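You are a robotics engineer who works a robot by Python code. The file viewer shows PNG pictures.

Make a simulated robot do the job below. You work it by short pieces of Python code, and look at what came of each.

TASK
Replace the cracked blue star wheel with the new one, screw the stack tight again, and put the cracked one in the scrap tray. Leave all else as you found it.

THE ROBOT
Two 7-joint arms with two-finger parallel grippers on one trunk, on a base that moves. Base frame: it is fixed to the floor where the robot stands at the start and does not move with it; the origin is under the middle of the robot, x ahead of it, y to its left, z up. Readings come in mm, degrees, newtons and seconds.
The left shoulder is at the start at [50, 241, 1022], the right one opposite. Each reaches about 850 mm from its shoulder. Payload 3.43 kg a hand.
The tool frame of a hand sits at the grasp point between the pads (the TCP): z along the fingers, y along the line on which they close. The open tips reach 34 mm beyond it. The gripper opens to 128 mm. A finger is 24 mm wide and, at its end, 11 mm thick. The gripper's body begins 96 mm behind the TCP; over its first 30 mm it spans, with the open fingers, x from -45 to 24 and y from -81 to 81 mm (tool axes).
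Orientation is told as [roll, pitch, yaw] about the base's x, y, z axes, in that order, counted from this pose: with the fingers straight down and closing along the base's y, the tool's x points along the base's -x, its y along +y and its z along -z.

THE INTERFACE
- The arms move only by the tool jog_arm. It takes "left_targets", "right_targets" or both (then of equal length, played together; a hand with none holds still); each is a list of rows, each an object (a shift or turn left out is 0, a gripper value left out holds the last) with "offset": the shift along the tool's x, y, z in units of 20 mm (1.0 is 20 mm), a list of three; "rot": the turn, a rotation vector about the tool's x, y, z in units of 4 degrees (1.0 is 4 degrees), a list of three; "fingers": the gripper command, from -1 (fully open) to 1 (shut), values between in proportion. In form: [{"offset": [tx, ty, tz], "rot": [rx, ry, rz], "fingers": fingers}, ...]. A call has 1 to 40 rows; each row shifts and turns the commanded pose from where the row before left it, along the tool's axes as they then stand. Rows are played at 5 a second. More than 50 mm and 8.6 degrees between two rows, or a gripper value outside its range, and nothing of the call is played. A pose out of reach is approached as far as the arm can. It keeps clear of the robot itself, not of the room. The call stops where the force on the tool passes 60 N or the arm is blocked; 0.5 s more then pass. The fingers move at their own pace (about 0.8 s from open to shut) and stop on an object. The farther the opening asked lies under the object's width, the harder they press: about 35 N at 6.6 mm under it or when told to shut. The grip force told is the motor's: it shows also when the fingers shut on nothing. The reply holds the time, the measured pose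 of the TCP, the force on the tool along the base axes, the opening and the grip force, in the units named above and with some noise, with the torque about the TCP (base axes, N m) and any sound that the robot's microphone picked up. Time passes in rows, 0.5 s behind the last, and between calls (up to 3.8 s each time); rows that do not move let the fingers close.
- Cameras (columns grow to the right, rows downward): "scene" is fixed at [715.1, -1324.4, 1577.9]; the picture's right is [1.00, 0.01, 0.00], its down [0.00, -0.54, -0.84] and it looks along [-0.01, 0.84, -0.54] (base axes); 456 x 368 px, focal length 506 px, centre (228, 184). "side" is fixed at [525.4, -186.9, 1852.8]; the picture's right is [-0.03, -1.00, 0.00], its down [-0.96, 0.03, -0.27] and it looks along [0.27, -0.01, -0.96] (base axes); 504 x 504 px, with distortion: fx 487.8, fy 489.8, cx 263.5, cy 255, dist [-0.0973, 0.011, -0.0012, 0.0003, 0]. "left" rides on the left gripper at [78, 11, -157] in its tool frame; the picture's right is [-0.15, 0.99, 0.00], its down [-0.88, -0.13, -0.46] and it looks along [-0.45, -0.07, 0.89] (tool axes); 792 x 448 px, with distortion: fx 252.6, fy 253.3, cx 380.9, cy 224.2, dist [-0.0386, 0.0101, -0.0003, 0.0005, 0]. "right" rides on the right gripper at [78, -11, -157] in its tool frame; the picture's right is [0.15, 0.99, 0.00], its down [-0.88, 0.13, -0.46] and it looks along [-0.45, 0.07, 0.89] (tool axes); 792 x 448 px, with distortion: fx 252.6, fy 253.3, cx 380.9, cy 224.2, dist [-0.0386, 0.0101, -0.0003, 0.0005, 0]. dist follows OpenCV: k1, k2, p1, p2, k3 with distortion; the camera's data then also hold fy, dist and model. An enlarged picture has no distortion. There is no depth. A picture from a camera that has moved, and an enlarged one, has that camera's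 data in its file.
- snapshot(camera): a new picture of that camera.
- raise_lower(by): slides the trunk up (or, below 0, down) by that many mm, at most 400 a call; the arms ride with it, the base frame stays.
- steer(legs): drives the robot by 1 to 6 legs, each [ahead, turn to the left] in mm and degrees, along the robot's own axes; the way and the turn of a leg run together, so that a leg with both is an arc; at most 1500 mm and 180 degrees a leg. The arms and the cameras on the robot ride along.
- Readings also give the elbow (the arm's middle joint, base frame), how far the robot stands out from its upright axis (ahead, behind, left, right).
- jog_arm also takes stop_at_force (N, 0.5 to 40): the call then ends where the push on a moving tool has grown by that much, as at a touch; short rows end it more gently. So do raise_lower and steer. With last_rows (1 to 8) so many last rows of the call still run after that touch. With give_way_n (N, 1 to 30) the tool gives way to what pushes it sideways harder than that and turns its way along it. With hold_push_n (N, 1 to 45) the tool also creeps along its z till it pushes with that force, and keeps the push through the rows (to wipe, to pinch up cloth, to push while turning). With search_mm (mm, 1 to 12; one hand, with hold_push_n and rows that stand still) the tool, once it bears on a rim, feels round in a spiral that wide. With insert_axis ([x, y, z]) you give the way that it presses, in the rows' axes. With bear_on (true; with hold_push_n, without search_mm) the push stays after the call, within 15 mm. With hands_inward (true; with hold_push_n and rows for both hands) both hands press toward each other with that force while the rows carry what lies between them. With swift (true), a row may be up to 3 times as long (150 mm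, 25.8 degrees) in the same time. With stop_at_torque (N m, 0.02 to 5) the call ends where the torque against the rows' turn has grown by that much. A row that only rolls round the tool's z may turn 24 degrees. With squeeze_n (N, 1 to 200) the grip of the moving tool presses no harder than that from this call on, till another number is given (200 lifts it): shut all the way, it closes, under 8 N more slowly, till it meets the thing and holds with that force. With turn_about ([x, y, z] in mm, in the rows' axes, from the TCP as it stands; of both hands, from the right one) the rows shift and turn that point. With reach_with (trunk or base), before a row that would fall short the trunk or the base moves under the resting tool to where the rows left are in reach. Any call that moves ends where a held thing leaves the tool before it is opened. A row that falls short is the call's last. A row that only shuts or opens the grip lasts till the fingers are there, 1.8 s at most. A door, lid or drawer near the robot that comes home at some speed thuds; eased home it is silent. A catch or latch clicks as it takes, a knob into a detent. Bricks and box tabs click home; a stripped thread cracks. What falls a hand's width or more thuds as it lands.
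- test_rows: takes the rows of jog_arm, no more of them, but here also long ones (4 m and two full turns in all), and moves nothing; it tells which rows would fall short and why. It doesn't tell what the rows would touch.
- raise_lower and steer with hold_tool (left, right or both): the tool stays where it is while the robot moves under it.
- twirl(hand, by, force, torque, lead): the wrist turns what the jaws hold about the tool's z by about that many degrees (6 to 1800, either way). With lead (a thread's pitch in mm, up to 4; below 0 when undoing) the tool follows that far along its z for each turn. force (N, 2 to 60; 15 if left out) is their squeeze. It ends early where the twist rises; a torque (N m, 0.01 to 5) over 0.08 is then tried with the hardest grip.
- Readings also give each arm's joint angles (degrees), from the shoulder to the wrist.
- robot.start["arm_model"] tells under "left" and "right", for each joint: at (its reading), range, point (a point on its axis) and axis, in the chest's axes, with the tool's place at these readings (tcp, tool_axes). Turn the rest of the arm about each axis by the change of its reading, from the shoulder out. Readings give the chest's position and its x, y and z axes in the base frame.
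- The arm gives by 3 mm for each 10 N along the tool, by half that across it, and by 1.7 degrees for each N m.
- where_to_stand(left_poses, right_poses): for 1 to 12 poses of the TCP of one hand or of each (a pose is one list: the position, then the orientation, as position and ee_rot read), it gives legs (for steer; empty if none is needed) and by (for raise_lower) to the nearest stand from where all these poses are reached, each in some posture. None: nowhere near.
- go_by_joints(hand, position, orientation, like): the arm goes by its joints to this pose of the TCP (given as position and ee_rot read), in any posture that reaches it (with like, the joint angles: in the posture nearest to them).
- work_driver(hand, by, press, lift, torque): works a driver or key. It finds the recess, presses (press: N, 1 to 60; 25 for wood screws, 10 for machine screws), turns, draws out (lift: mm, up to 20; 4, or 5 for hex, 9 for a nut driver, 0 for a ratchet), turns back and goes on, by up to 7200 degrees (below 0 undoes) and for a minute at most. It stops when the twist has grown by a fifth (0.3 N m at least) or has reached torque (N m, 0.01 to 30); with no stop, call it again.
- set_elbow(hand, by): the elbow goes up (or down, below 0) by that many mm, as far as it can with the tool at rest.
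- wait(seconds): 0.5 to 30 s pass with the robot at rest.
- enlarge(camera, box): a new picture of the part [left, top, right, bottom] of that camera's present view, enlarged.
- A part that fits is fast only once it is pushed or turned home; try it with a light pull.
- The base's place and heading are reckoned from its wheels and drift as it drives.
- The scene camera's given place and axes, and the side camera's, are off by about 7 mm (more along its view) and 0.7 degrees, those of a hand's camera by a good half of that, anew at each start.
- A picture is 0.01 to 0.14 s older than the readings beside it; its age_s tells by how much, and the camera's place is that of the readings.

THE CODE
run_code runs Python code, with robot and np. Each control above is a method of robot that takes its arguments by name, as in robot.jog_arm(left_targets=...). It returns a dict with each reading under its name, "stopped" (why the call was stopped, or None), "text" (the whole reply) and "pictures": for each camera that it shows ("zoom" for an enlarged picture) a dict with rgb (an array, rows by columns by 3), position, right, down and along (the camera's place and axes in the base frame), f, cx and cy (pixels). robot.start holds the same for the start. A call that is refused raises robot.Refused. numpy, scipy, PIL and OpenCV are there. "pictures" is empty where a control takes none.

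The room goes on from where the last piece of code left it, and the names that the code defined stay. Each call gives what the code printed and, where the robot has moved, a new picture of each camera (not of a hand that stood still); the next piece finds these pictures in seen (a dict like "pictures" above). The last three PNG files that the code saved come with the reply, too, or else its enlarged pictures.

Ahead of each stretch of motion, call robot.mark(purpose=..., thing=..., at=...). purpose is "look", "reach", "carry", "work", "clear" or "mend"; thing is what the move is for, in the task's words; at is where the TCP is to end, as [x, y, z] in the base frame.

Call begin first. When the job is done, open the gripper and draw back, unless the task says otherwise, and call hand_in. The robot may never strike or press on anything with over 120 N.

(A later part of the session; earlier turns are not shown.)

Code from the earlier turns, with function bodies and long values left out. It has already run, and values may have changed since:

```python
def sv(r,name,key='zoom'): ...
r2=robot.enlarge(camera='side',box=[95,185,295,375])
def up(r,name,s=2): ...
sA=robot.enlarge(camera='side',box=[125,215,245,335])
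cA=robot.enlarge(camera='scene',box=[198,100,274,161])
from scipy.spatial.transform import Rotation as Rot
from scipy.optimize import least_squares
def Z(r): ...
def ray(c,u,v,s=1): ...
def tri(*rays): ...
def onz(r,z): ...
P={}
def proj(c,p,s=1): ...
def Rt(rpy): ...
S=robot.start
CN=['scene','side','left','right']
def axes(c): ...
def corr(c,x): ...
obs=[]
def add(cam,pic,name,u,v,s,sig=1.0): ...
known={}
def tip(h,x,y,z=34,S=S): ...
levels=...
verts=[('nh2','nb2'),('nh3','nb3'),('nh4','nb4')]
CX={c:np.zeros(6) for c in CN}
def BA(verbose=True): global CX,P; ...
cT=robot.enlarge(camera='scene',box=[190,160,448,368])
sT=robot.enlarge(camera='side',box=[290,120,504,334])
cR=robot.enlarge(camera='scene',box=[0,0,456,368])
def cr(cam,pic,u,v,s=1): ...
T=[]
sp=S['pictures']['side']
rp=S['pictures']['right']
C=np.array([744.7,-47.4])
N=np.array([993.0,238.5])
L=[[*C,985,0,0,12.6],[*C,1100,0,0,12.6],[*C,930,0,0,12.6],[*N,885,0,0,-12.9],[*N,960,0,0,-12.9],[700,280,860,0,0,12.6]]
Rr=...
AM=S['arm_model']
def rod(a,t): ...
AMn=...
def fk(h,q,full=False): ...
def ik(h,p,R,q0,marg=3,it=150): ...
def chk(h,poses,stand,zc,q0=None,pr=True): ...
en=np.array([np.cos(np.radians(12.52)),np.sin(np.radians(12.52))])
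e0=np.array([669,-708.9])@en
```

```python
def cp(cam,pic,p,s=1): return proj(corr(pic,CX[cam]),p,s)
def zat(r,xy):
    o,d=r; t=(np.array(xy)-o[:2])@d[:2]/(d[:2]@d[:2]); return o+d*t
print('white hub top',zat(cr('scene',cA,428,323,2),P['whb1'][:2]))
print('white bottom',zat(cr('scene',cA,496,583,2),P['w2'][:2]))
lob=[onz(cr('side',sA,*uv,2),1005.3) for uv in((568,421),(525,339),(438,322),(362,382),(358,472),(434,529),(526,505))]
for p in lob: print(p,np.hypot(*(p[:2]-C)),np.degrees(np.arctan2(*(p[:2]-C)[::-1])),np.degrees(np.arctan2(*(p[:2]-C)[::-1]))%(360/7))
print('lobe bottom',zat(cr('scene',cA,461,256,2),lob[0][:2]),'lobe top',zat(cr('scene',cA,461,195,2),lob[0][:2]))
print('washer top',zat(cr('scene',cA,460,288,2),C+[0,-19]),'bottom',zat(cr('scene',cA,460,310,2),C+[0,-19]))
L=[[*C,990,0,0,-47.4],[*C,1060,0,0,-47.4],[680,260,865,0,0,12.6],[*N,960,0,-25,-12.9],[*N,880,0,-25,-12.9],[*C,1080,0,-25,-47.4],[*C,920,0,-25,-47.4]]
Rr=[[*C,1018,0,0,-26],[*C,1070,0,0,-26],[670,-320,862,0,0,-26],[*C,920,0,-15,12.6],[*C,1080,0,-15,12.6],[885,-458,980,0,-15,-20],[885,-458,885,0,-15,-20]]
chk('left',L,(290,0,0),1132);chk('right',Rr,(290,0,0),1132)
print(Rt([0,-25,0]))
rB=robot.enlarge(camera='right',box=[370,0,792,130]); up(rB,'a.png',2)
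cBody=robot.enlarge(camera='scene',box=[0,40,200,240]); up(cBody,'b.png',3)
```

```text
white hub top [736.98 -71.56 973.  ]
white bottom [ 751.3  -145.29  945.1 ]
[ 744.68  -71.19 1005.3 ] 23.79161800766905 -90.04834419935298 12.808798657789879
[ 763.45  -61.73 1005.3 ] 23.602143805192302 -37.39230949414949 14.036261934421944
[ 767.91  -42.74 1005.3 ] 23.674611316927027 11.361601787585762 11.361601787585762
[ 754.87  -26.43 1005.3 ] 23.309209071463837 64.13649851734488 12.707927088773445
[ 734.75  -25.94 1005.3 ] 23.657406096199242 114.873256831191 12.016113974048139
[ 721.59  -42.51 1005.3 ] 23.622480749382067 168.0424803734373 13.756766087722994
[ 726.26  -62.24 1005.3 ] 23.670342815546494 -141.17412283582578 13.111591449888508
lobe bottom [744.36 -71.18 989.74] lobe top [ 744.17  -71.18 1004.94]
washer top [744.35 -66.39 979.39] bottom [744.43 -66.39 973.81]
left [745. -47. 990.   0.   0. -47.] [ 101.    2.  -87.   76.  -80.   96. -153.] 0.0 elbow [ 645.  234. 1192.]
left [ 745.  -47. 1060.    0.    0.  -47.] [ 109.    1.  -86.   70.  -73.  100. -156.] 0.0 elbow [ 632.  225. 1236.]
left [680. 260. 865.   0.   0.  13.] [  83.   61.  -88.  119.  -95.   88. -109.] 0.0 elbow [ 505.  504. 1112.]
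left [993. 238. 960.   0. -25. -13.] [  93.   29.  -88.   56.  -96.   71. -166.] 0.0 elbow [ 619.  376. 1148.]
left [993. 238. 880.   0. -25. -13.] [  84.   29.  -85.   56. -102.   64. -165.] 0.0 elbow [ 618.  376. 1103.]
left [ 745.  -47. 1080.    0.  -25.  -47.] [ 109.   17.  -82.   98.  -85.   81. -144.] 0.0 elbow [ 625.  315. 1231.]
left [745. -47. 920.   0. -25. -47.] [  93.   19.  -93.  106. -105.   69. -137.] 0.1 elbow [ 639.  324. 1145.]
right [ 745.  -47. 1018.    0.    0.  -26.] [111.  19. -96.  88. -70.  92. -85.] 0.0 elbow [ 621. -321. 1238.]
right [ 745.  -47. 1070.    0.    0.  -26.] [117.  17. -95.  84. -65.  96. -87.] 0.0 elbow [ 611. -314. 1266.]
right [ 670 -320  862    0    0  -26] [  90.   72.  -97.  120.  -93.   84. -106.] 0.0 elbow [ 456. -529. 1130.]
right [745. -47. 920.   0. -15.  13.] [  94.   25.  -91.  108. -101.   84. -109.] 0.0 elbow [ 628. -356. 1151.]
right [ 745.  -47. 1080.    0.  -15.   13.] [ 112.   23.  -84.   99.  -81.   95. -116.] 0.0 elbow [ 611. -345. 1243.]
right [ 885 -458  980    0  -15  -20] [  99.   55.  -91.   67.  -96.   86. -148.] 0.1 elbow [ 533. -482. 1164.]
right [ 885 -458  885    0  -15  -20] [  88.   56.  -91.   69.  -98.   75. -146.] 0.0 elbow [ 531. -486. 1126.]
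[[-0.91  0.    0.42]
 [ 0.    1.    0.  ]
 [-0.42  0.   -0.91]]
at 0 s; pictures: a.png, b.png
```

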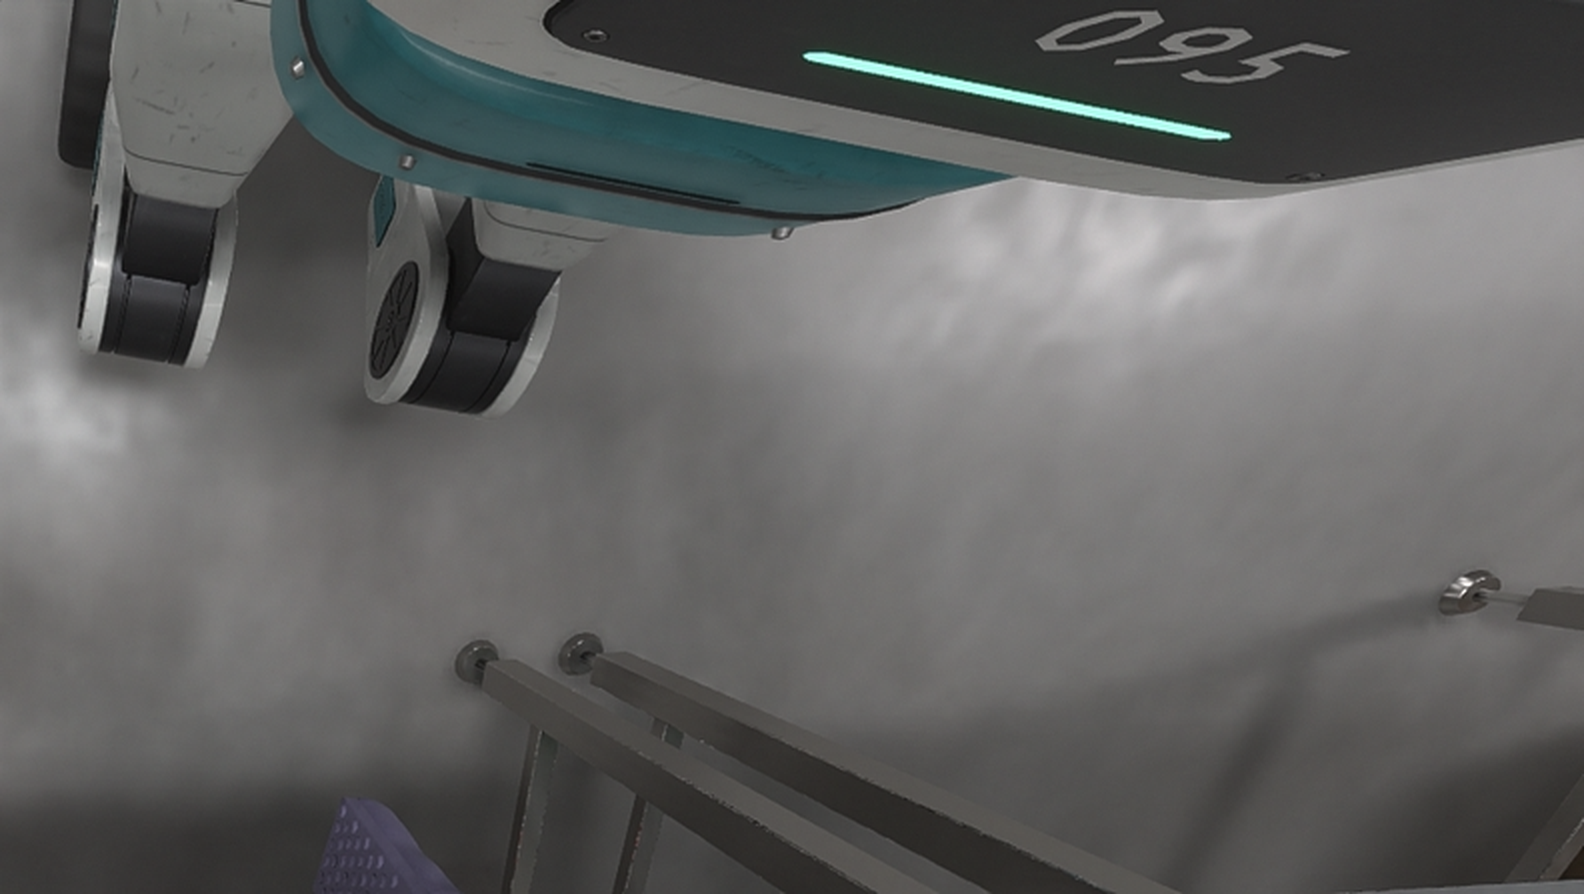

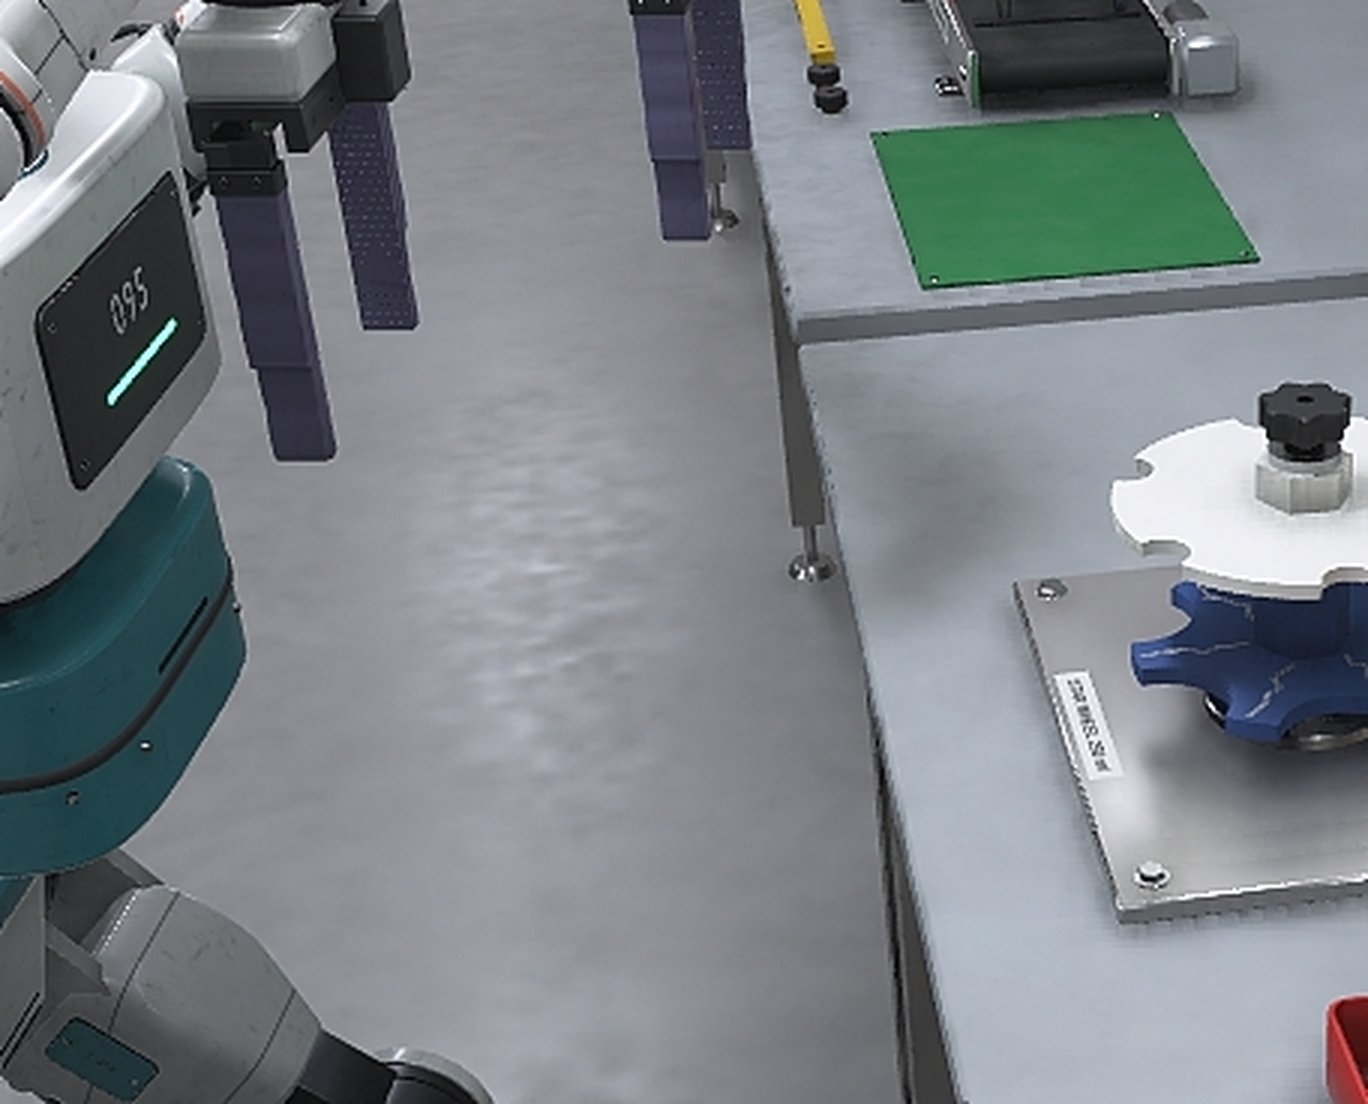

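```python
for a,b in(((297,66),(72,798)),((407,161),(146,745)),((782,232),(237,607))):
    print(tri(cr('right',rB,*a,2),cr('scene',cBody,*b,3)))
print('knee',tri(cr('right',rB,394,320,2),cr('scene',cR,201,782,3)))
L=[[*C,990,0,0,12.6],[*C,1060,0,0,12.6],[690,260,865,0,0,12.6],[*N,1000,0,-25,-12.9],[*N,880,0,-25,-12.9],[*C,1080,0,-25,-47.4],[*C,920,0,-25,-47.4]]
Rr=[[*C,1018,0,0,-26],[*C,1070,0,0,-26],[670,-320,862,0,0,-26],[*C,920,0,-20,12.6],[*C,1080,0,-20,12.6],[885,-458,980,0,-20,-20],[885,-458,885,0,-20,-20]]
for st in((290,-15,-6),(300,-16,-6)):
    print(st,e0-np.array(st[:2])@en)
    chk('left',L,st,1132);chk('right',Rr,st,1132)
```

```text
(array([ 115.77, -126.91,  818.86]), [0.5, 0.5])
(array([137.55, -77.43, 820.48]), [0.6, 0.6])
(array([137.  ,  79.72, 817.47]), [0.6, 0.6])
knee (array([136.4 ,  81.11, 356.72]), [1.1, 1.1])
(290, -15, -6) 219.56361582509157
left [745. -47. 990.   0.   0.  13.] [104.  14. -91.  86. -77.  93. -89.] 0.0 elbow [ 666.  242. 1206.]
left [ 745.  -47. 1060.    0.    0.   13.] [112.  12. -90.  80. -69.  98. -92.] 0.0 elbow [ 653.  235. 1248.]
left [690. 260. 865.   0.   0.  13.] [  88.   73.  -94.  122.  -94.   85. -111.] 0.0 elbow [ 506.  496. 1127.]
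left [ 993.  238. 1000.    0.  -25.  -13.] [ 100.   42.  -91.   64.  -93.   74. -164.] 0.0 elbow [ 625.  385. 1172.]
left [993. 238. 880.   0. -25. -13.] [  83.   43.  -85.   66. -102.   64. -162.] 0.0 elbow [ 624.  389. 1104.]
left [ 745.  -47. 1080.    0.  -25.  -47.] [ 103.   27.  -75.  105.  -89.   88. -140.] 0.0 elbow [ 654.  311. 1202.]
left [745. -47. 920.   0. -25. -47.] [  86.   30.  -86.  114. -109.   75. -136.] 0.0 elbow [ 657.  325. 1116.]
right [ 745.  -47. 1018.    0.    0.  -26.] [112.   7. -97.  79. -68.  90. -89.] 0.0 elbow [ 599. -310. 1246.]
right [ 745.  -47. 1070.    0.    0.  -26.] [117.   6. -96.  74. -63.  95. -92.] 0.0 elbow [ 589. -302. 1271.]
right [ 670 -320  862    0    0  -26] [  89.   60.  -96.  115.  -93.   84. -105.] 0.0 elbow [ 461. -534. 1128.]
right [745. -47. 920.   0. -20.  13.] [  93.   16.  -92.  105. -106.   82. -108.] 0.0 elbow [ 608. -360. 1150.]
right [ 745.  -47. 1080.    0.  -20.   13.] [ 112.   15.  -83.   96.  -86.   91. -116.] 0.0 elbow [ 589. -350. 1246.]
right [ 885 -458  980    0  -20  -20] [ 100.   46.  -94.   68.  -96.   79. -144.] 0.2 elbow [ 516. -493. 1171.]
right [ 885 -458  885    0  -20  -20] [  90.   47.  -96.   70. -100.   69. -141.] 0.0 elbow [ 517. -496. 1132.]
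(300, -16, -6) 210.0181922577903
left [745. -47. 990.   0.   0.  13.] [104.  14. -91.  88. -77.  93. -87.] 0.0 elbow [ 676.  244. 1205.]
left [ 745.  -47. 1060.    0.    0.   13.] [112.  13. -90.  83. -69.  98. -90.] 0.0 elbow [ 662.  238. 1248.]
left [690. 260. 865.   0.   0.  13.] [  88.   74.  -94.  125.  -94.   85. -111.] 0.0 elbow [ 509.  499. 1126.]
left [ 993.  238. 1000.    0.  -25.  -13.] [  94.   44.  -81.   69. -100.   78. -161.] 3.2 elbow [ 631.  394. 1152.]
left [993. 238. 880.   0. -25. -13.] [  82.   45.  -84.   70. -104.   65. -160.] 0.0 elbow [ 628.  397. 1103.]
left [ 745.  -47. 1080.    0.  -25.  -47.] [ 110.   28.  -83.  107.  -84.   81. -139.] 0.0 elbow [ 651.  319. 1233.]
left [745. -47. 920.   0. -25. -47.] [  92.   30.  -92.  116. -107.   71. -132.] 0.0 elbow [ 666.  326. 1142.]
right [ 745.  -47. 1018.    0.    0.  -26.] [112.   8. -97.  82. -68.  90. -88.] 0.0 elbow [ 608. -315. 1248.]
right [ 745.  -47. 1070.    0.    0.  -26.] [118.   7. -95.  77. -63.  94. -90.] 0.0 elbow [ 597. -307. 1274.]
right [ 670 -320  862    0    0  -26] [  90.   61.  -97.  117.  -93.   84. -103.] 0.0 elbow [ 465. -538. 1131.]
right [745. -47. 920.   0. -20.  13.] [  94.   17.  -92.  107. -106.   82. -106.] 0.0 elbow [ 618. -362. 1152.]
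right [ 745.  -47. 1080.    0.  -20.   13.] [ 112.   15.  -83.   98.  -85.   91. -114.] 0.0 elbow [ 598. -353. 1248.]
right [ 885 -458  980    0  -20  -20] [ 100.   48.  -93.   72.  -97.   80. -142.] 0.5 elbow [ 518. -501. 1169.]
right [ 885 -458  885    0  -20  -20] [  90.   49.  -95.   73. -102.   70. -139.] 0.0 elbow [ 518. -504. 1130.]
at 0 s; pictures: none, as the robot has not moved
```

```python
robot.mark(purpose='reach',thing='knob of the star wheel stack',at=[610,-235,1220])
r=robot.raise_lower(by=110); print(r['stopped'])
r=robot.steer(legs=[[310,-5]]); print(r['text']); last=r
```

```text
None
t: 4.0
left_position: [743.5, 50.1, 1203.9]
left_ee_rot: [0.0, 0.0, -5.3]
left_wrist_force: [0.5, 0.4, 0.5]
left_moment: [0.02, -0.04, 0.02]
left_grip_width: 128.0
left_grasp_force: 0.0
left_joint angles: [124.8, 21.2, -83.1, 75.8, -60.9, 115.1, -116.8]
left_elbow: [629.6, 293.6, 1302.8]
right_position: [605.2, -234.1, 1220.1]
right_ee_rot: [0.1, 0.0, -5.3]
right_wrist_force: [0.8, -0.1, -0.2]
right_moment: [0.0, -0.02, 0.01]
right_grip_width: 128.1
right_grasp_force: 0.0
right_joint angles: [138.7, 42.2, -87.9, 99.7, -45.1, 115.2, -111.2]
right_elbow: [474.3, -462.7, 1313.9]
trunk travel left (down, up): [-303.0, 98.0]
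robot x, y, heading: [307.6, -15.6, -5.2]
stands out: [473.0, 280.0, 401.0, 497.0]
chest position: [306.8, -12.8, 1133.3]
chest axes: [[0.9957, -0.0926, 0.0008], [0.0926, 0.9957, -0.0001], [-0.0008, 0.0001, 1.0]]
at 4 s; pictures: scene, right, left, side
```

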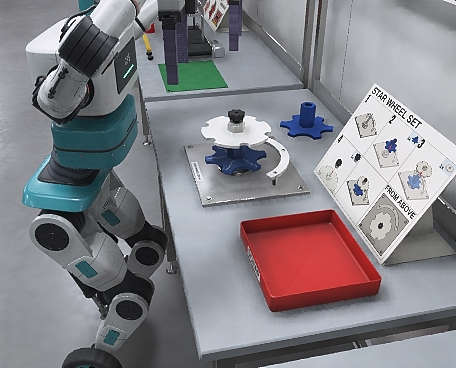

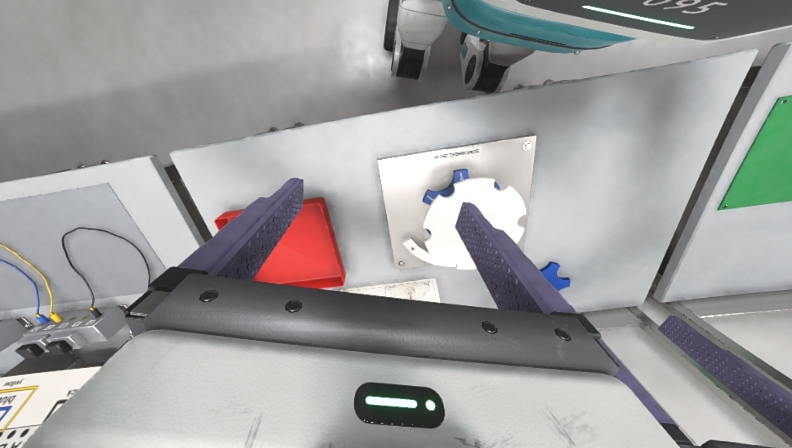

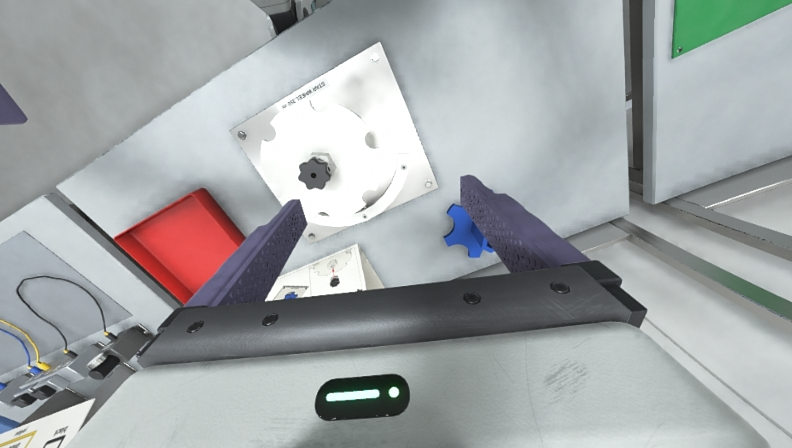

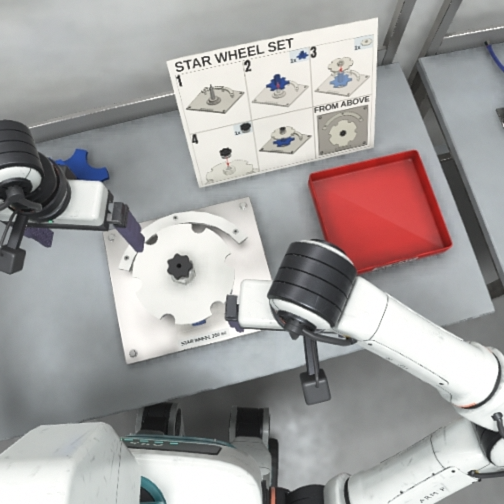

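```python
S1=last
l1=robot.enlarge(camera='left',box=[200,30,500,250]); up(l1,'a.png',2)
r1_=robot.enlarge(camera='right',box=[340,125,600,285]); up(r1_,'b.png',2)
c1=robot.enlarge(camera='scene',box=[145,10,255,99]); up(c1,'c.png',2)
s1=robot.enlarge(camera='side',box=[20,170,160,310])
```

```text
at 4 s; pictures: a.png, b.png, c.png
```

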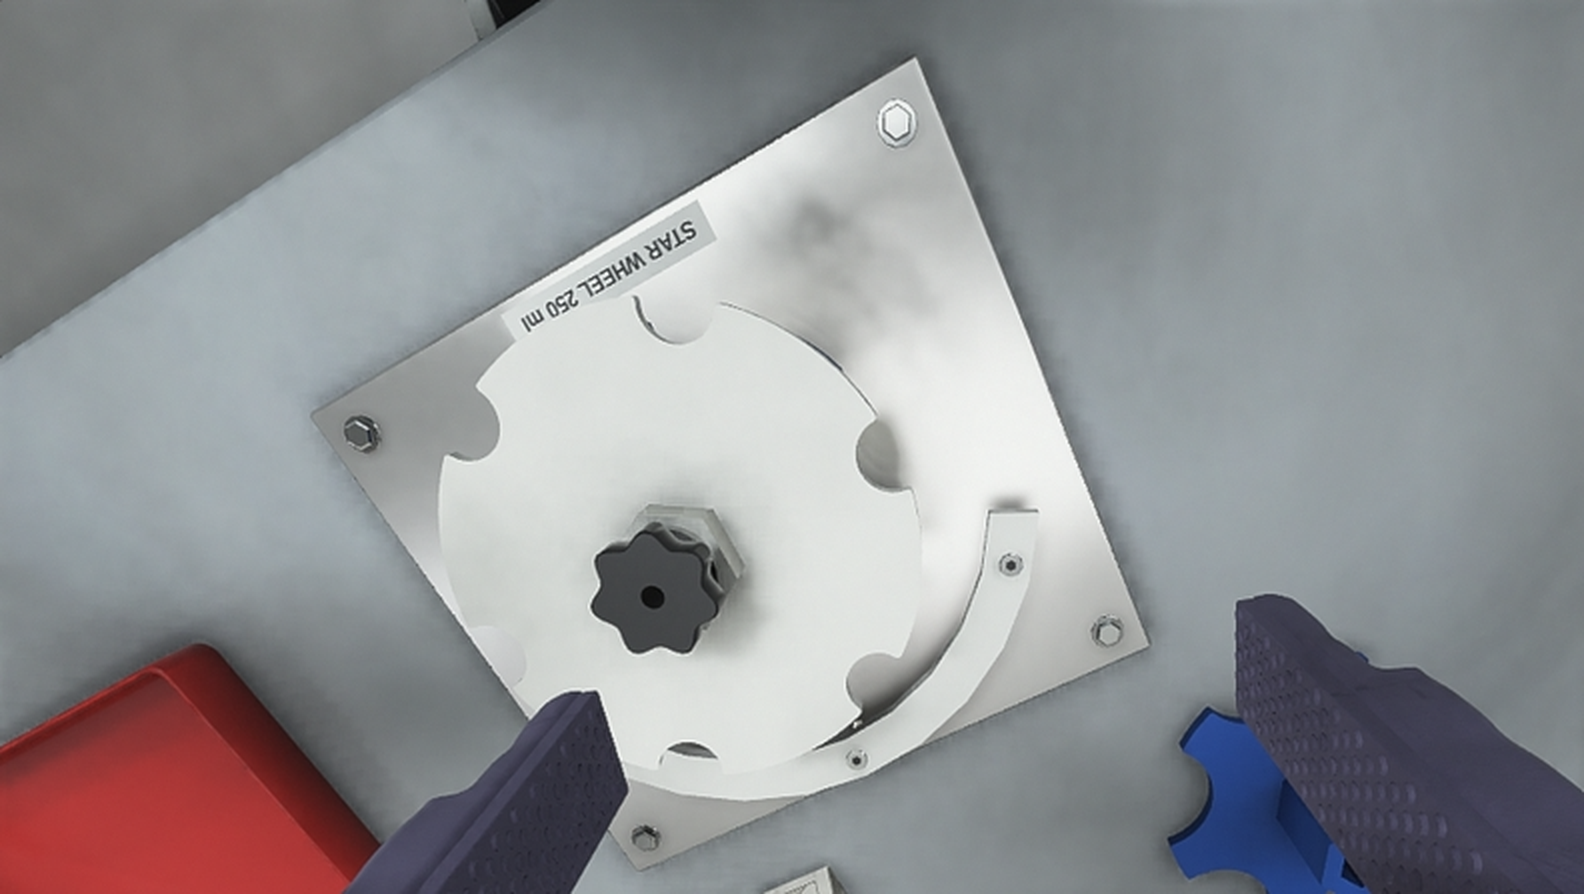

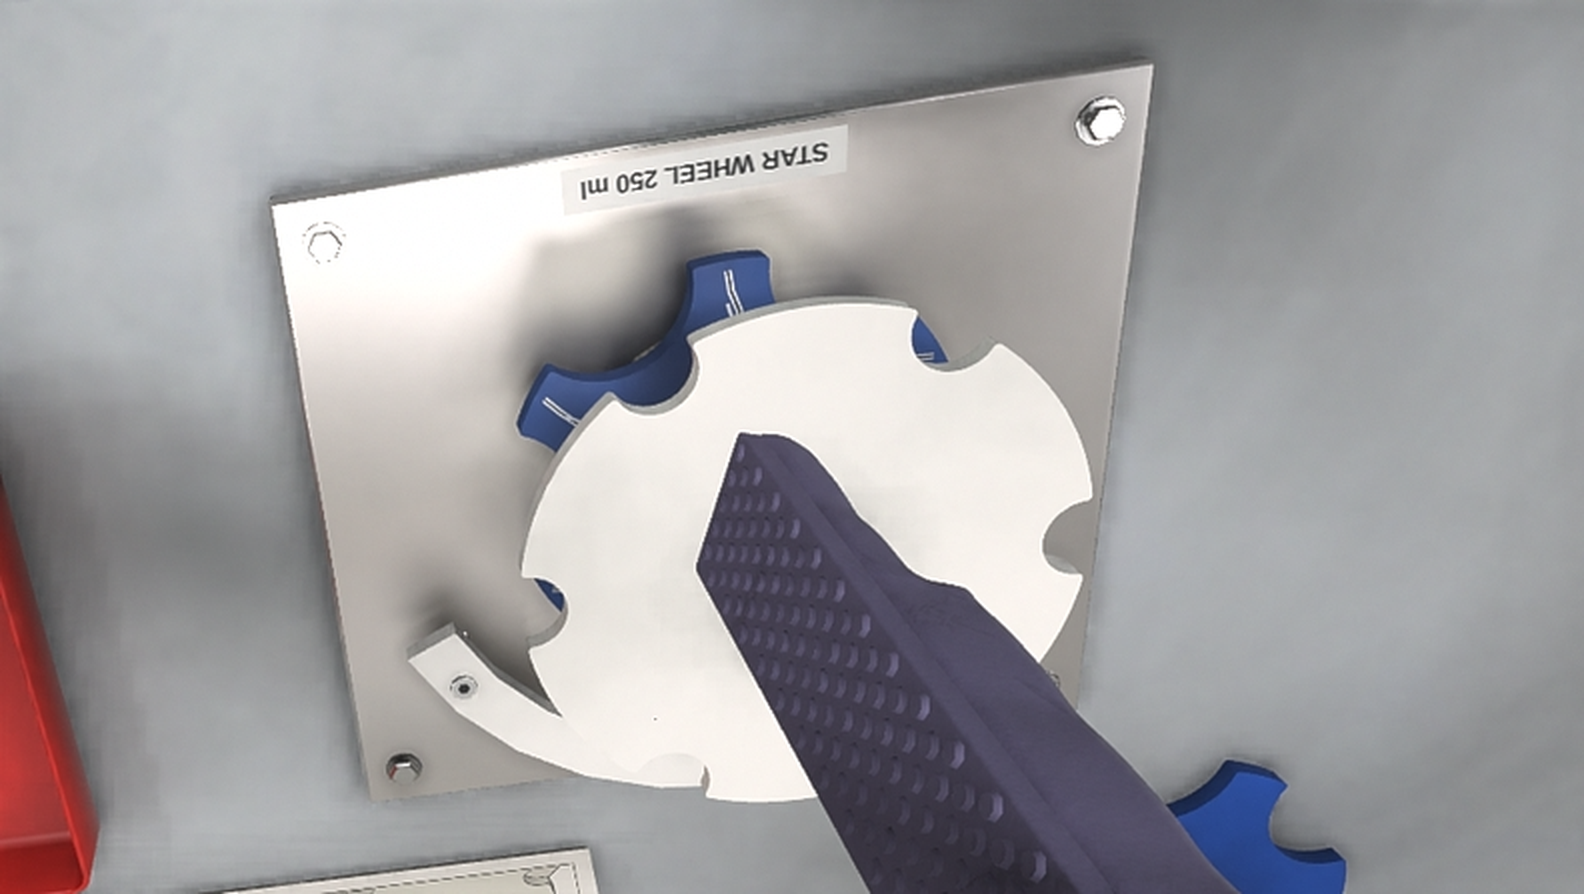

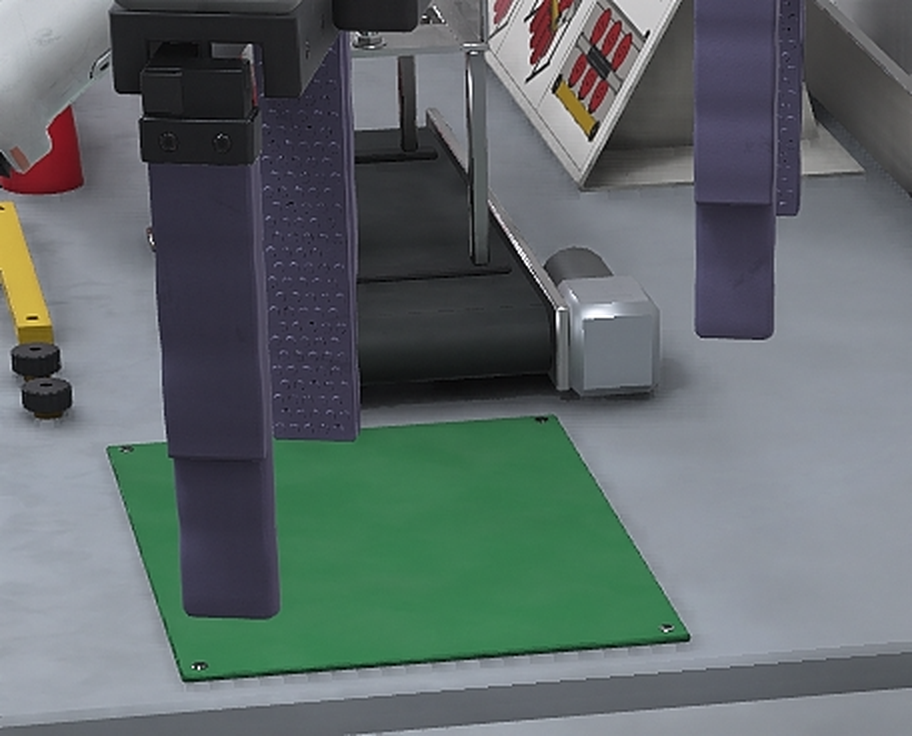

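```python
up(s1,'a.png',2)
for h in('left','right'):
    p=np.array(S1[h+'_position']);R=Rt(S1[h+'_ee_rot'])
    for y in(-64,64):
        for x in(-12,12):
            q=p+R@np.array([x,y,34]); print(h,x,y,cp('scene',c1,q,2),cp('side',s1,q,2))
for n in P:
    print(n,cp('left',l1,P[n],2),cp('right',r1_,P[n],2))
```

```text
left -12 -64 [777.22 330.06] [864.87 476.03]
left 12 -64 [702.43 327.73] [850.56 583.48]
left -12 64 [802.99 215.05] [270.78 441.35]
left 12 64 [733.73 213.03] [251.15 548.35]
right -12 -64 [271.56 608.68] [2246.66 1066.9 ]
right 12 -64 [180.44 605.38] [2244.65 1187.72]
right -12 64 [348.23 443.8 ] [1608.63 1028.77]
right 12 64 [265.19 441.03] [1600.47 1149.09]
b_fr [649.38 843.11] [407.07 780.56]
b_nl [897.52 116.3 ] [1107.54  120.54]
b_nr [360.83 435.97] [325.35 250.76]
knob [656.95 596.67] [864.33 658.32]
l_fl [719.62 237.56] [846.97 171.87]
l_fr [524.71 350.84] [563.3  216.92]
l_nl [699.67 197.01] [848.57 124.85]
l_nr [503.03 313.8 ] [561.14 171.36]
nb2 [1283.66  815.77] [1115.9   922.92]
nb3 [1290.24  777.78] [1143.05  885.86]
nb4 [1330.66  758.23] [1194.42  876.57]
nh1 [1366.05  902.26] [1227.98 1063.11]
nh2 [1329.4   883.34] [1202.23 1035.57]
nh3 [1337.83  841.97] [1233.77  996.56]
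nh4 [1383.94  820.59] [1290.85  986.7 ]
nh5 [1420.74  840.98] [1315.46 1015.55]
nh6 [1411.4   882.23] [1283.73 1053.94]
nt_a [1196.03  877.59] [990.9  964.27]
nt_b [1177.12  844.25] [989.55 924.71]
nt_bb [1173.96  836.96] [981.05 912.38]
nt_c [1188.84  748.67] [1054.61  829.3 ]
nt_cb [1185.52  742.09] [1045.35  817.4 ]
nt_d [1217.43  710.9 ] [1104.67  798.57]
p_fl [1154.88  644.13] [1078.38  714.61]
p_fr [643.18 873.63] [373.18 809.44]
p_nl [917.41  50.7 ] [1155.28   60.57]
p_nr [312.87 416.76] [271.31 208.8 ]
rail1 [614.12 756.38] [466.5 695.3]
rail2 [861.23 761.01] [744.13 772.36]
w1 [516.4  689.53] [532.98 654.84]
w10 [904.51 655.95] [974.92 733.36]
w2 [472.87 629.52] [525.55 581.69]
w3 [448.06 455.59] [617.45 403.42]
w4 [479.62 386.41] [698.54 347.48]
w5 [633.81 293.57] [922.03 310.78]
w6 [716.77 301.36] [1002.28  344.45]
w7 [661.63 770.43] [640.31 778.31]
w8 [730.41 775.1 ] [713.01 802.23]
w9 [866.91 710.07] [901.58 775.48]
whb1 [624.71 556.2 ] [743.77 556.17]
whb2 [653.   504.08] [808.24 514.6 ]
at 4 s; pictures: a.png
```

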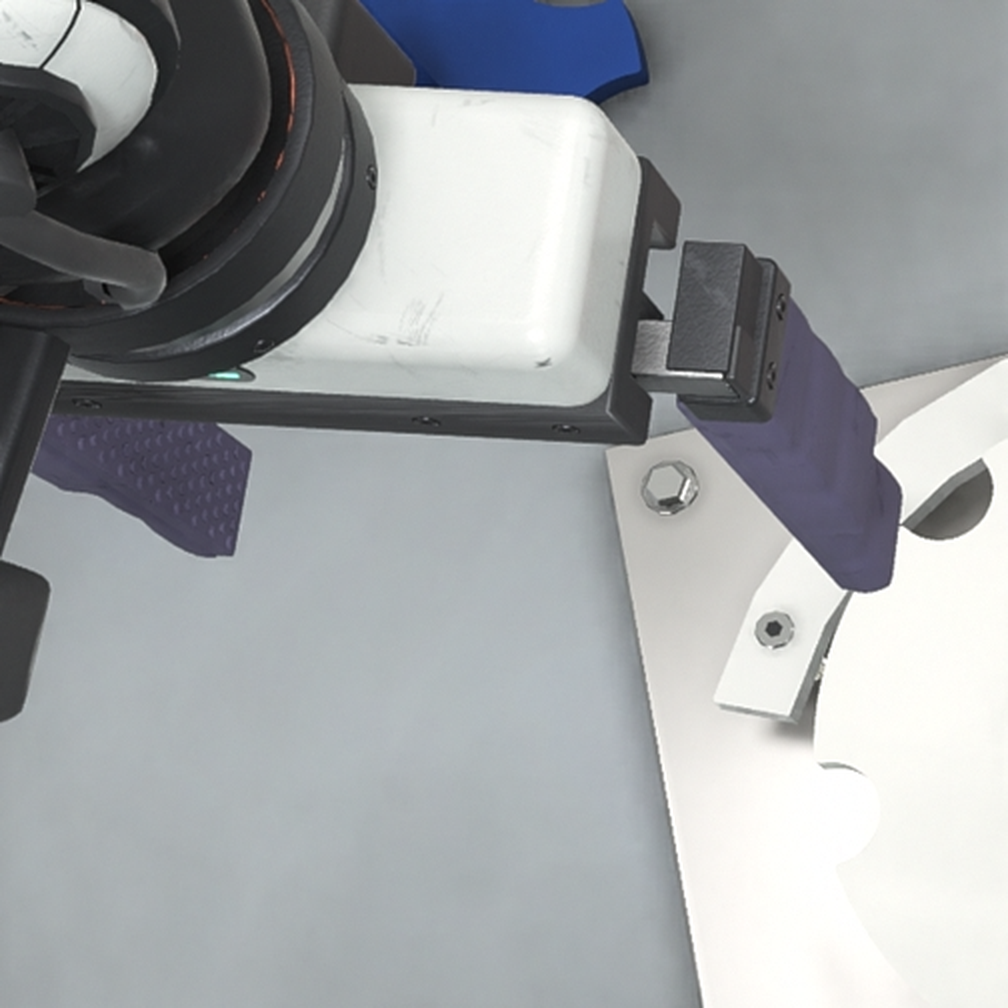

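```python
from scipy.sparse import lil_matrix
HP={}   # hand poses: key -> (p,R,epoch)
def hp(h,St,epoch=1):
    k=(h,St['t']); HP[k]=(np.array(St[h+'_position'],float),Rt(St[h+'_ee_rot']),epoch); return k
OB=[]  # cam,pic,handpose key or None,point(name or (key,xyz)),u,v,sig
def ad(cam,pic,pt,u,v,s=2,sig=1.0,key=None): OB.append((cam,Z(pic),key,pt,u/s,v/s,sig))
k0={h:hp(h,S,0) for h in('left','right')}; k1={h:hp(h,S1) for h in('left','right')}
import re
for cam,pic,n,u,v,sig in obs:
    if n in known:
        m=re.match(r'(left|right)(-?\d+),(-?\d+),(\d+)',n); n=(k0[m[1]],(int(m[2]),int(m[3]),int(m[4])))
    OB.append((cam,pic,k0.get(cam),n,u,v,sig))
for n,uv in dict(b_fr=(645,841),b_nl=(897,122),b_nr=(358,434),knob=(652,597),l_fl=(717,239),l_nl=(697,200),p_fl=(1150,646),p_nl=(917,57),p_nr=(310,414),rail2=(857,761),w10=(900,657),w3=(445,455),w4=(476,386),w5=(631,295),w9=(861,711),nt_d=(1211,712),nt_c=(1182,749),nt_b=(1169,843),nt_a=(1188,877),nb2=(1277,816),rail3=(1011,566),b_fl=(1108,634),w11=(912,490),w12=(875,414)).items(): ad('left',l1,n,*uv,key=k1['left'])
for n,uv in dict(b_fr=(403,772),b_nl=(1104,123),b_nr=(324,246),l_fl=(846,171),l_fr=(565,214),l_nl=(848,125),l_nr=(562,169),p_fr=(370,801),p_nl=(1153,65),p_nr=(271,205),rail1=(463,688),w1=(528,649),w2=(521,576),w3=(614,399),w4=(693,345),w5=(917,309),w6=(997,343),w8=(706,797),nt_d=(1234,771) if False else None,w11=(1082,574),w12=(1092,499)).items():
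    if uv: ad('right',r1_,n,*uv,key=k1['right'])
ad('side',r2,'rail3',166,391);ad('side',r2,'b_fl',89,286);ad('side',sA,'w11',68,520);ad('side',sA,'w12',92,647)
ad('side',s1,(k1['left'],(-12,64,34)),253,449,sig=1.5);ad('side',s1,(k1['left'],(12,64,34)),234,556,sig=1.5)
ad('scene',c1,(k1['right'],(-12,64,34)),357,442);ad('scene',c1,(k1['right'],(12,64,34)),274,439,sig=2);ad('scene',c1,(k1['right'],(-12,-64,34)),280,607,sig=2)
ad('scene',c1,(k1['left'],(-12,64,34)),798,216);ad('scene',c1,(k1['left'],(-12,-64,34)),773,330,sig=2)
levels[0]+=['w11','w12'];levels[1]+=['b_fl'];levels[5]+=['rail3']
def BA2(show=(),rth=2):
    global CX,P,HC,EP
    names=sorted({o[3] for o in OB if isinstance(o[3],str)});keys=list(HP)
    p0=[P[n] if n in P else tri(*[ray(corr(o[1],CX[o[0]]),o[4],o[5]) for o in OB if o[3]==n])[0] for n in names]
    nk=len(keys);x0=np.r_[np.concatenate([CX[c] for c in CN]),np.zeros(3+6*nk),np.ravel(p0)];ip=27+6*nk
    Ms=np.array([axes(o[1]) for o in OB]); Ps=np.array([o[1]['position'] for o in OB],float)
    ci=np.array([CN.index(o[0]) for o in OB]); fs=np.array([o[1]['f'] for o in OB]); cs=np.array([[o[1]['cx'],o[1]['cy']] for o in OB]); uv=np.array([o[4:6] for o in OB]); sg=np.array([o[6] for o in OB])
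    kc=np.array([keys.index(o[2]) if o[2] else nk for o in OB]); kp=np.array([nk if isinstance(o[3],str) else keys.index(o[3][0]) for o in OB])
    pi=np.array([names.index(o[3]) if isinstance(o[3],str) else -1 for o in OB]); Xk=np.array([np.zeros(3) if isinstance(o[3],str) else HP[o[3][0]][0]+HP[o[3][0]][1]@np.array(o[3][1]) for o in OB])
    hp0=np.array([HP[k][0] for k in keys]+[np.zeros(3)]);ep=np.array([HP[k][2] for k in keys]+[1])
    def res(x):
        cx=x[:24].reshape(4,6);e=x[24:27];hc=np.r_[x[27:ip].reshape(-1,6),np.zeros((1,6))];pts=x[ip:].reshape(-1,3)
        Rh=Rot.from_rotvec(np.radians(hc[:,3:])).as_matrix();th=hp0+hc[:,:3]-np.einsum('nij,nj->ni',Rh,hp0)
        Re=Rot.from_euler('z',e[2],degrees=True).as_matrix();te=np.array([e[0],e[1],0])
        Rh[ep==0]=Re@Rh[ep==0];th[ep==0]=th[ep==0]@Re.T+te
        X=np.where((pi>=0)[:,None],pts[pi],Xk);X=np.einsum('nij,nj->ni',Rh[kp],X)+th[kp]
        X=np.einsum('nji,nj->ni',Rh[kc],X-th[kc])
        d=np.einsum('nji,nj->ni',Ms,X-Ps)-cx[ci,:3]
        d=np.einsum('nji,nj->ni',Rot.from_rotvec(np.radians(cx[:,3:])).as_matrix()[ci],d)
        r=[((d[:,:2]/d[:,2:]*fs[:,None]+cs-uv)/sg[:,None]).ravel(),(cx/(np.array([5,5,8,.5,.5,.5])*np.array([1,1,.55,.55])[:,None])).ravel(),e/np.array([6,6,.8]),(hc[:-1]/np.array([.5,.5,.5,.1,.1,.1])).ravel()]
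        for L in levels:
            z=pts[[names.index(n) for n in L],2]; r.append((z-z.mean())/.2)
        for a,b in verts: r.append((pts[names.index(a)]-pts[names.index(b)])[:2]/.15)
        return np.concatenate(r)
    s=least_squares(res,x0,loss='soft_l1',f_scale=2)
    CX=dict(zip(CN,s.x[:24].reshape(4,6))); P=dict(zip(names,s.x[ip:].reshape(-1,3)));HC=dict(zip(keys,s.x[27:ip].reshape(-1,6)));EP=s.x[24:27]
    sd=np.sqrt(np.diag(np.linalg.inv(s.jac.T@s.jac)));r=res(s.x)
    for i,c in enumerate(CN): print(c,CX[c],sd[6*i:6*i+6])
    print('epoch',EP,'rms',r[:2*len(OB)].std())
    for k in keys: print(k,HC[k])
    for i,o in enumerate(OB):
        if np.abs(r[2*i:2*i+2]).max()>rth: print('res',o[0],o[3],r[2*i:2*i+2])
    for n in show: i=names.index(n); print(n,P[n],sd[ip+3*i:ip+3+3*i])
BA2(['knob','w1','w2','p_nl','p_nr','nh1','nh4','nt_bb'])
```

```text
scene [-11.32  -3.16  -6.55   0.26   1.07   0.38] [2.81 1.98 3.25 0.09 0.11 0.09]
side [ 1.31  1.25  0.33 -0.18  0.4   0.41] [1.87 1.56 1.48 0.1  0.13 0.11]
left [ 0.02  1.12  2.81 -0.01  0.03 -0.  ] [0.59 0.52 0.55 0.12 0.14 0.11]
right [-3.18 -2.85  0.19 -0.3   0.04 -0.07] [0.58 0.52 0.62 0.12 0.13 0.11]
epoch [ 1.62  2.02 -0.27] rms 0.502515342515889
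('left', 0.0) [-0.27 -0.19 -0.2  -0.    0.06 -0.01]
('right', 0.0) [ 0.28  0.21  0.06  0.02  0.03 -0.04]
('left', 4.0) [-0.61 -0.14 -0.05 -0.03 -0.02  0.03]
('right', 4.0) [ 0.75  0.14  0.15  0.   -0.1  -0.  ]
res scene p_nl [ 2.04 -0.98]
knob [ 744.24  -49.23 1005.89] [0.68 0.67 0.8 ]
w1 [ 779.31 -140.12  953.33] [0.75 0.72 0.77]
w2 [ 749.97 -146.49  953.35] [0.73 0.71 0.77]
p_nl [584.47  88.29 831.23] [0.88 0.94 1.06]
p_nr [ 654.6  -239.4   831.23] [0.91 0.95 1.06]
nh1 [1017.91  228.45  904.99] [1.28 1.4  1.27]
nh4 [968.89 239.87 904.98] [1.2  1.38 1.27]
nt_bb [1005.64  145.73  819.49] [1.26 1.38 1.57]
at 4 s; pictures: none, as the robot has not moved
```

```python
from scipy.spatial.transform import Slerp
def pose(h): return np.array(last[h+'_position'],float),Rt(last[h+'_ee_rot'])
def fing(w): return float(np.clip(1-w/64,-1,1))
def dense(h,wps,blend=40,start=None):
    p,R=pose(h) if start is None else start
    ps=[p]+[np.array(w[:3],float) for w in wps];Rs=[R]+[Rt(w[3:6]) for w in wps]
    rv=[Rot.from_matrix(x@R.T).as_rotvec(degrees=True)*5 for x in Rs]
    X=[np.r_[a,b] for a,b in zip(ps,rv)];out=[X[0]]
    for i in range(1,len(X)-1):
        a=X[i-1]-X[i];b=X[i+1]-X[i];la=np.linalg.norm(a);lb=np.linalg.norm(b)
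        bl=wps[i-1][6] if len(wps[i-1])>6 else blend
        A=X[i]+a/la*min(bl,la/2);B=X[i]+b/lb*min(bl,lb/2)
        out+=[(1-t)**2*A+2*t*(1-t)*X[i]+t*t*B for t in np.linspace(0,1,15)]
    out.append(X[-1]);out=np.array(out);s=np.r_[0,np.cumsum(np.linalg.norm(np.diff(out,axis=0),axis=1)+1e-9)]
    return out,s,R
def nrows(h,wps,step=30,**k): return int(min(40,max(2,np.ceil(dense(h,wps,**k)[1][-1]/step)+2)))
def rows(h,wps,n=None,step=30,w=None,wfrom=0,pre=0,post=0,**k):
    out,s,R=dense(h,wps,**k)
    if n is None: n=nrows(h,wps,step,**k)
    v=np.minimum(np.minimum(np.arange(1,n+1),np.arange(n,0,-1)),3.);u=np.cumsum(v)/v.sum()*s[-1]
    X=np.array([np.interp(u,s,out[:,j]) for j in range(6)]).T
    res=[{} for _ in range(pre)];p=out[0,:3];Rc=R
    for i,x in enumerate(X):
        Rn=Rot.from_rotvec(x[3:]/5,degrees=True).as_matrix()@R
        row={'offset':(Rc.T@(x[:3]-p)/20).tolist(),'rot':(Rot.from_matrix(Rc.T@Rn).as_rotvec(degrees=True)/4).tolist()}
        if w is not None and i>=wfrom: row['fingers']=fing(w)
        res.append(row);p=x[:3];Rc=Rn
    res+=[{} for _ in range(post)]
    return [r if r else {'offset':[0,0,0]} for r in res]
def rep(r,hs=('left','right')):
    global last
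    last=r; print('t',r['t'],'stopped:',r['stopped'],'chest',r['chest position'],r['robot x, y, heading'])
    for h in hs: print(' ',h,r[h+'_position'],r[h+'_ee_rot'],'F',r[h+'_wrist_force'],'M',r[h+'_moment'],'w',r[h+'_grip_width'],r[h+'_grasp_force'],'q',r[h+'_joint angles'])
    for l in r['text'].split('\n'):
        if l.split(':')[0] not in S: print('  >>',l)
    return r
def jog(h,rw,**k): return rep(robot.jog_arm(**{h+'_targets':rw},**k),(h,))
C=P['knob'][:2].copy()
wr=[[*C,1100,0,0,-51.9],[*C,1052,0,0,-51.9]]; wl=[[710,215,1130,0,0,12.2]]
n=nrows('right',wr); rr=rows('right',wr,n,w=66); rl=rows('left',wl,n-4,w=70,post=4)
print(n,robot.test_rows(left_targets=rl,right_targets=rr)['text'])
```

```text
16 every row is in reach
at 4 s; pictures: scene, side
```

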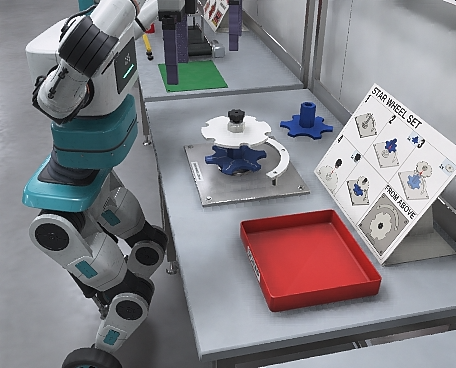

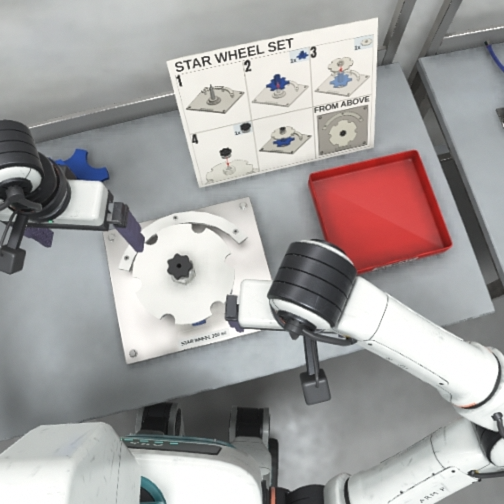

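```python
robot.mark(purpose='reach',thing='knob of the stack',at=[*C,1019])
S2=rep(robot.jog_arm(left_targets=rl,right_targets=rr))
def zoom(cam,p,half,name=None,s=2,pic=None):
    c=pic or last['pictures'].get(cam) or robot.snapshot(camera=cam)['pictures'][cam]
    cc=corr(c,CX[cam]);d=np.array(p)-cc['position'];x=d@cc['right']/(d@cc['along']);y=d@cc['down']/(d@cc['along'])
    k=1
    if 'dist' in c: r2_=x*x+y*y;k=1+c['dist'][0]*r2_+c['dist'][1]*r2_**2
    u=x*k*c['f']+c['cx'];v=y*k*c.get('fy',c['f'])+c['cy'];H,W=c['rgb'].shape[:2];hv=half*H/W
    u=np.clip(u,half,W-half);v=np.clip(v,hv,H-hv)
    r=robot.enlarge(camera=cam,box=[int(round(t)) for t in(u-half,v-hv,u+half,v+hv)])
    if name: up(r,name,s)
    return r
rz2=zoom('right',[*C,1000],130,'a.png');cz2=zoom('scene',[*C,1010],38,'b.png');lz2=zoom('left',[*C,1000],110,'c.png')
```

```text
t 7.7 stopped: None chest [308.0, -13.0, 1132.6] [307.3, -13.8, -4.9]
  left [709.6, 215.5, 1130.9] [-0.1, 0.3, 12.1] F [0.1, -0.4, 0.6] M [0.01, 0.0, 0.01] w 69.6 0.1 q [135.9, 53.9, -103.7, 104.7, -57.7, 106.0, -110.3]
  right [746.8, -49.6, 1051.1] [-0.2, 0.2, -51.8] F [-0.1, -0.4, 0.5] M [-0.04, -0.01, 0.0] w 66.3 0.1 q [127.1, 7.1, -111.0, 82.1, -50.9, 82.6, -68.2]
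  >> left joints allow a turn about the tool's z of: [60.0, -300.0]
  >> right joints allow a turn about the tool's z of: [260.0, -110.0]
at 8 s; pictures: scene, right, left, side, a.png, b.png, c.png
```

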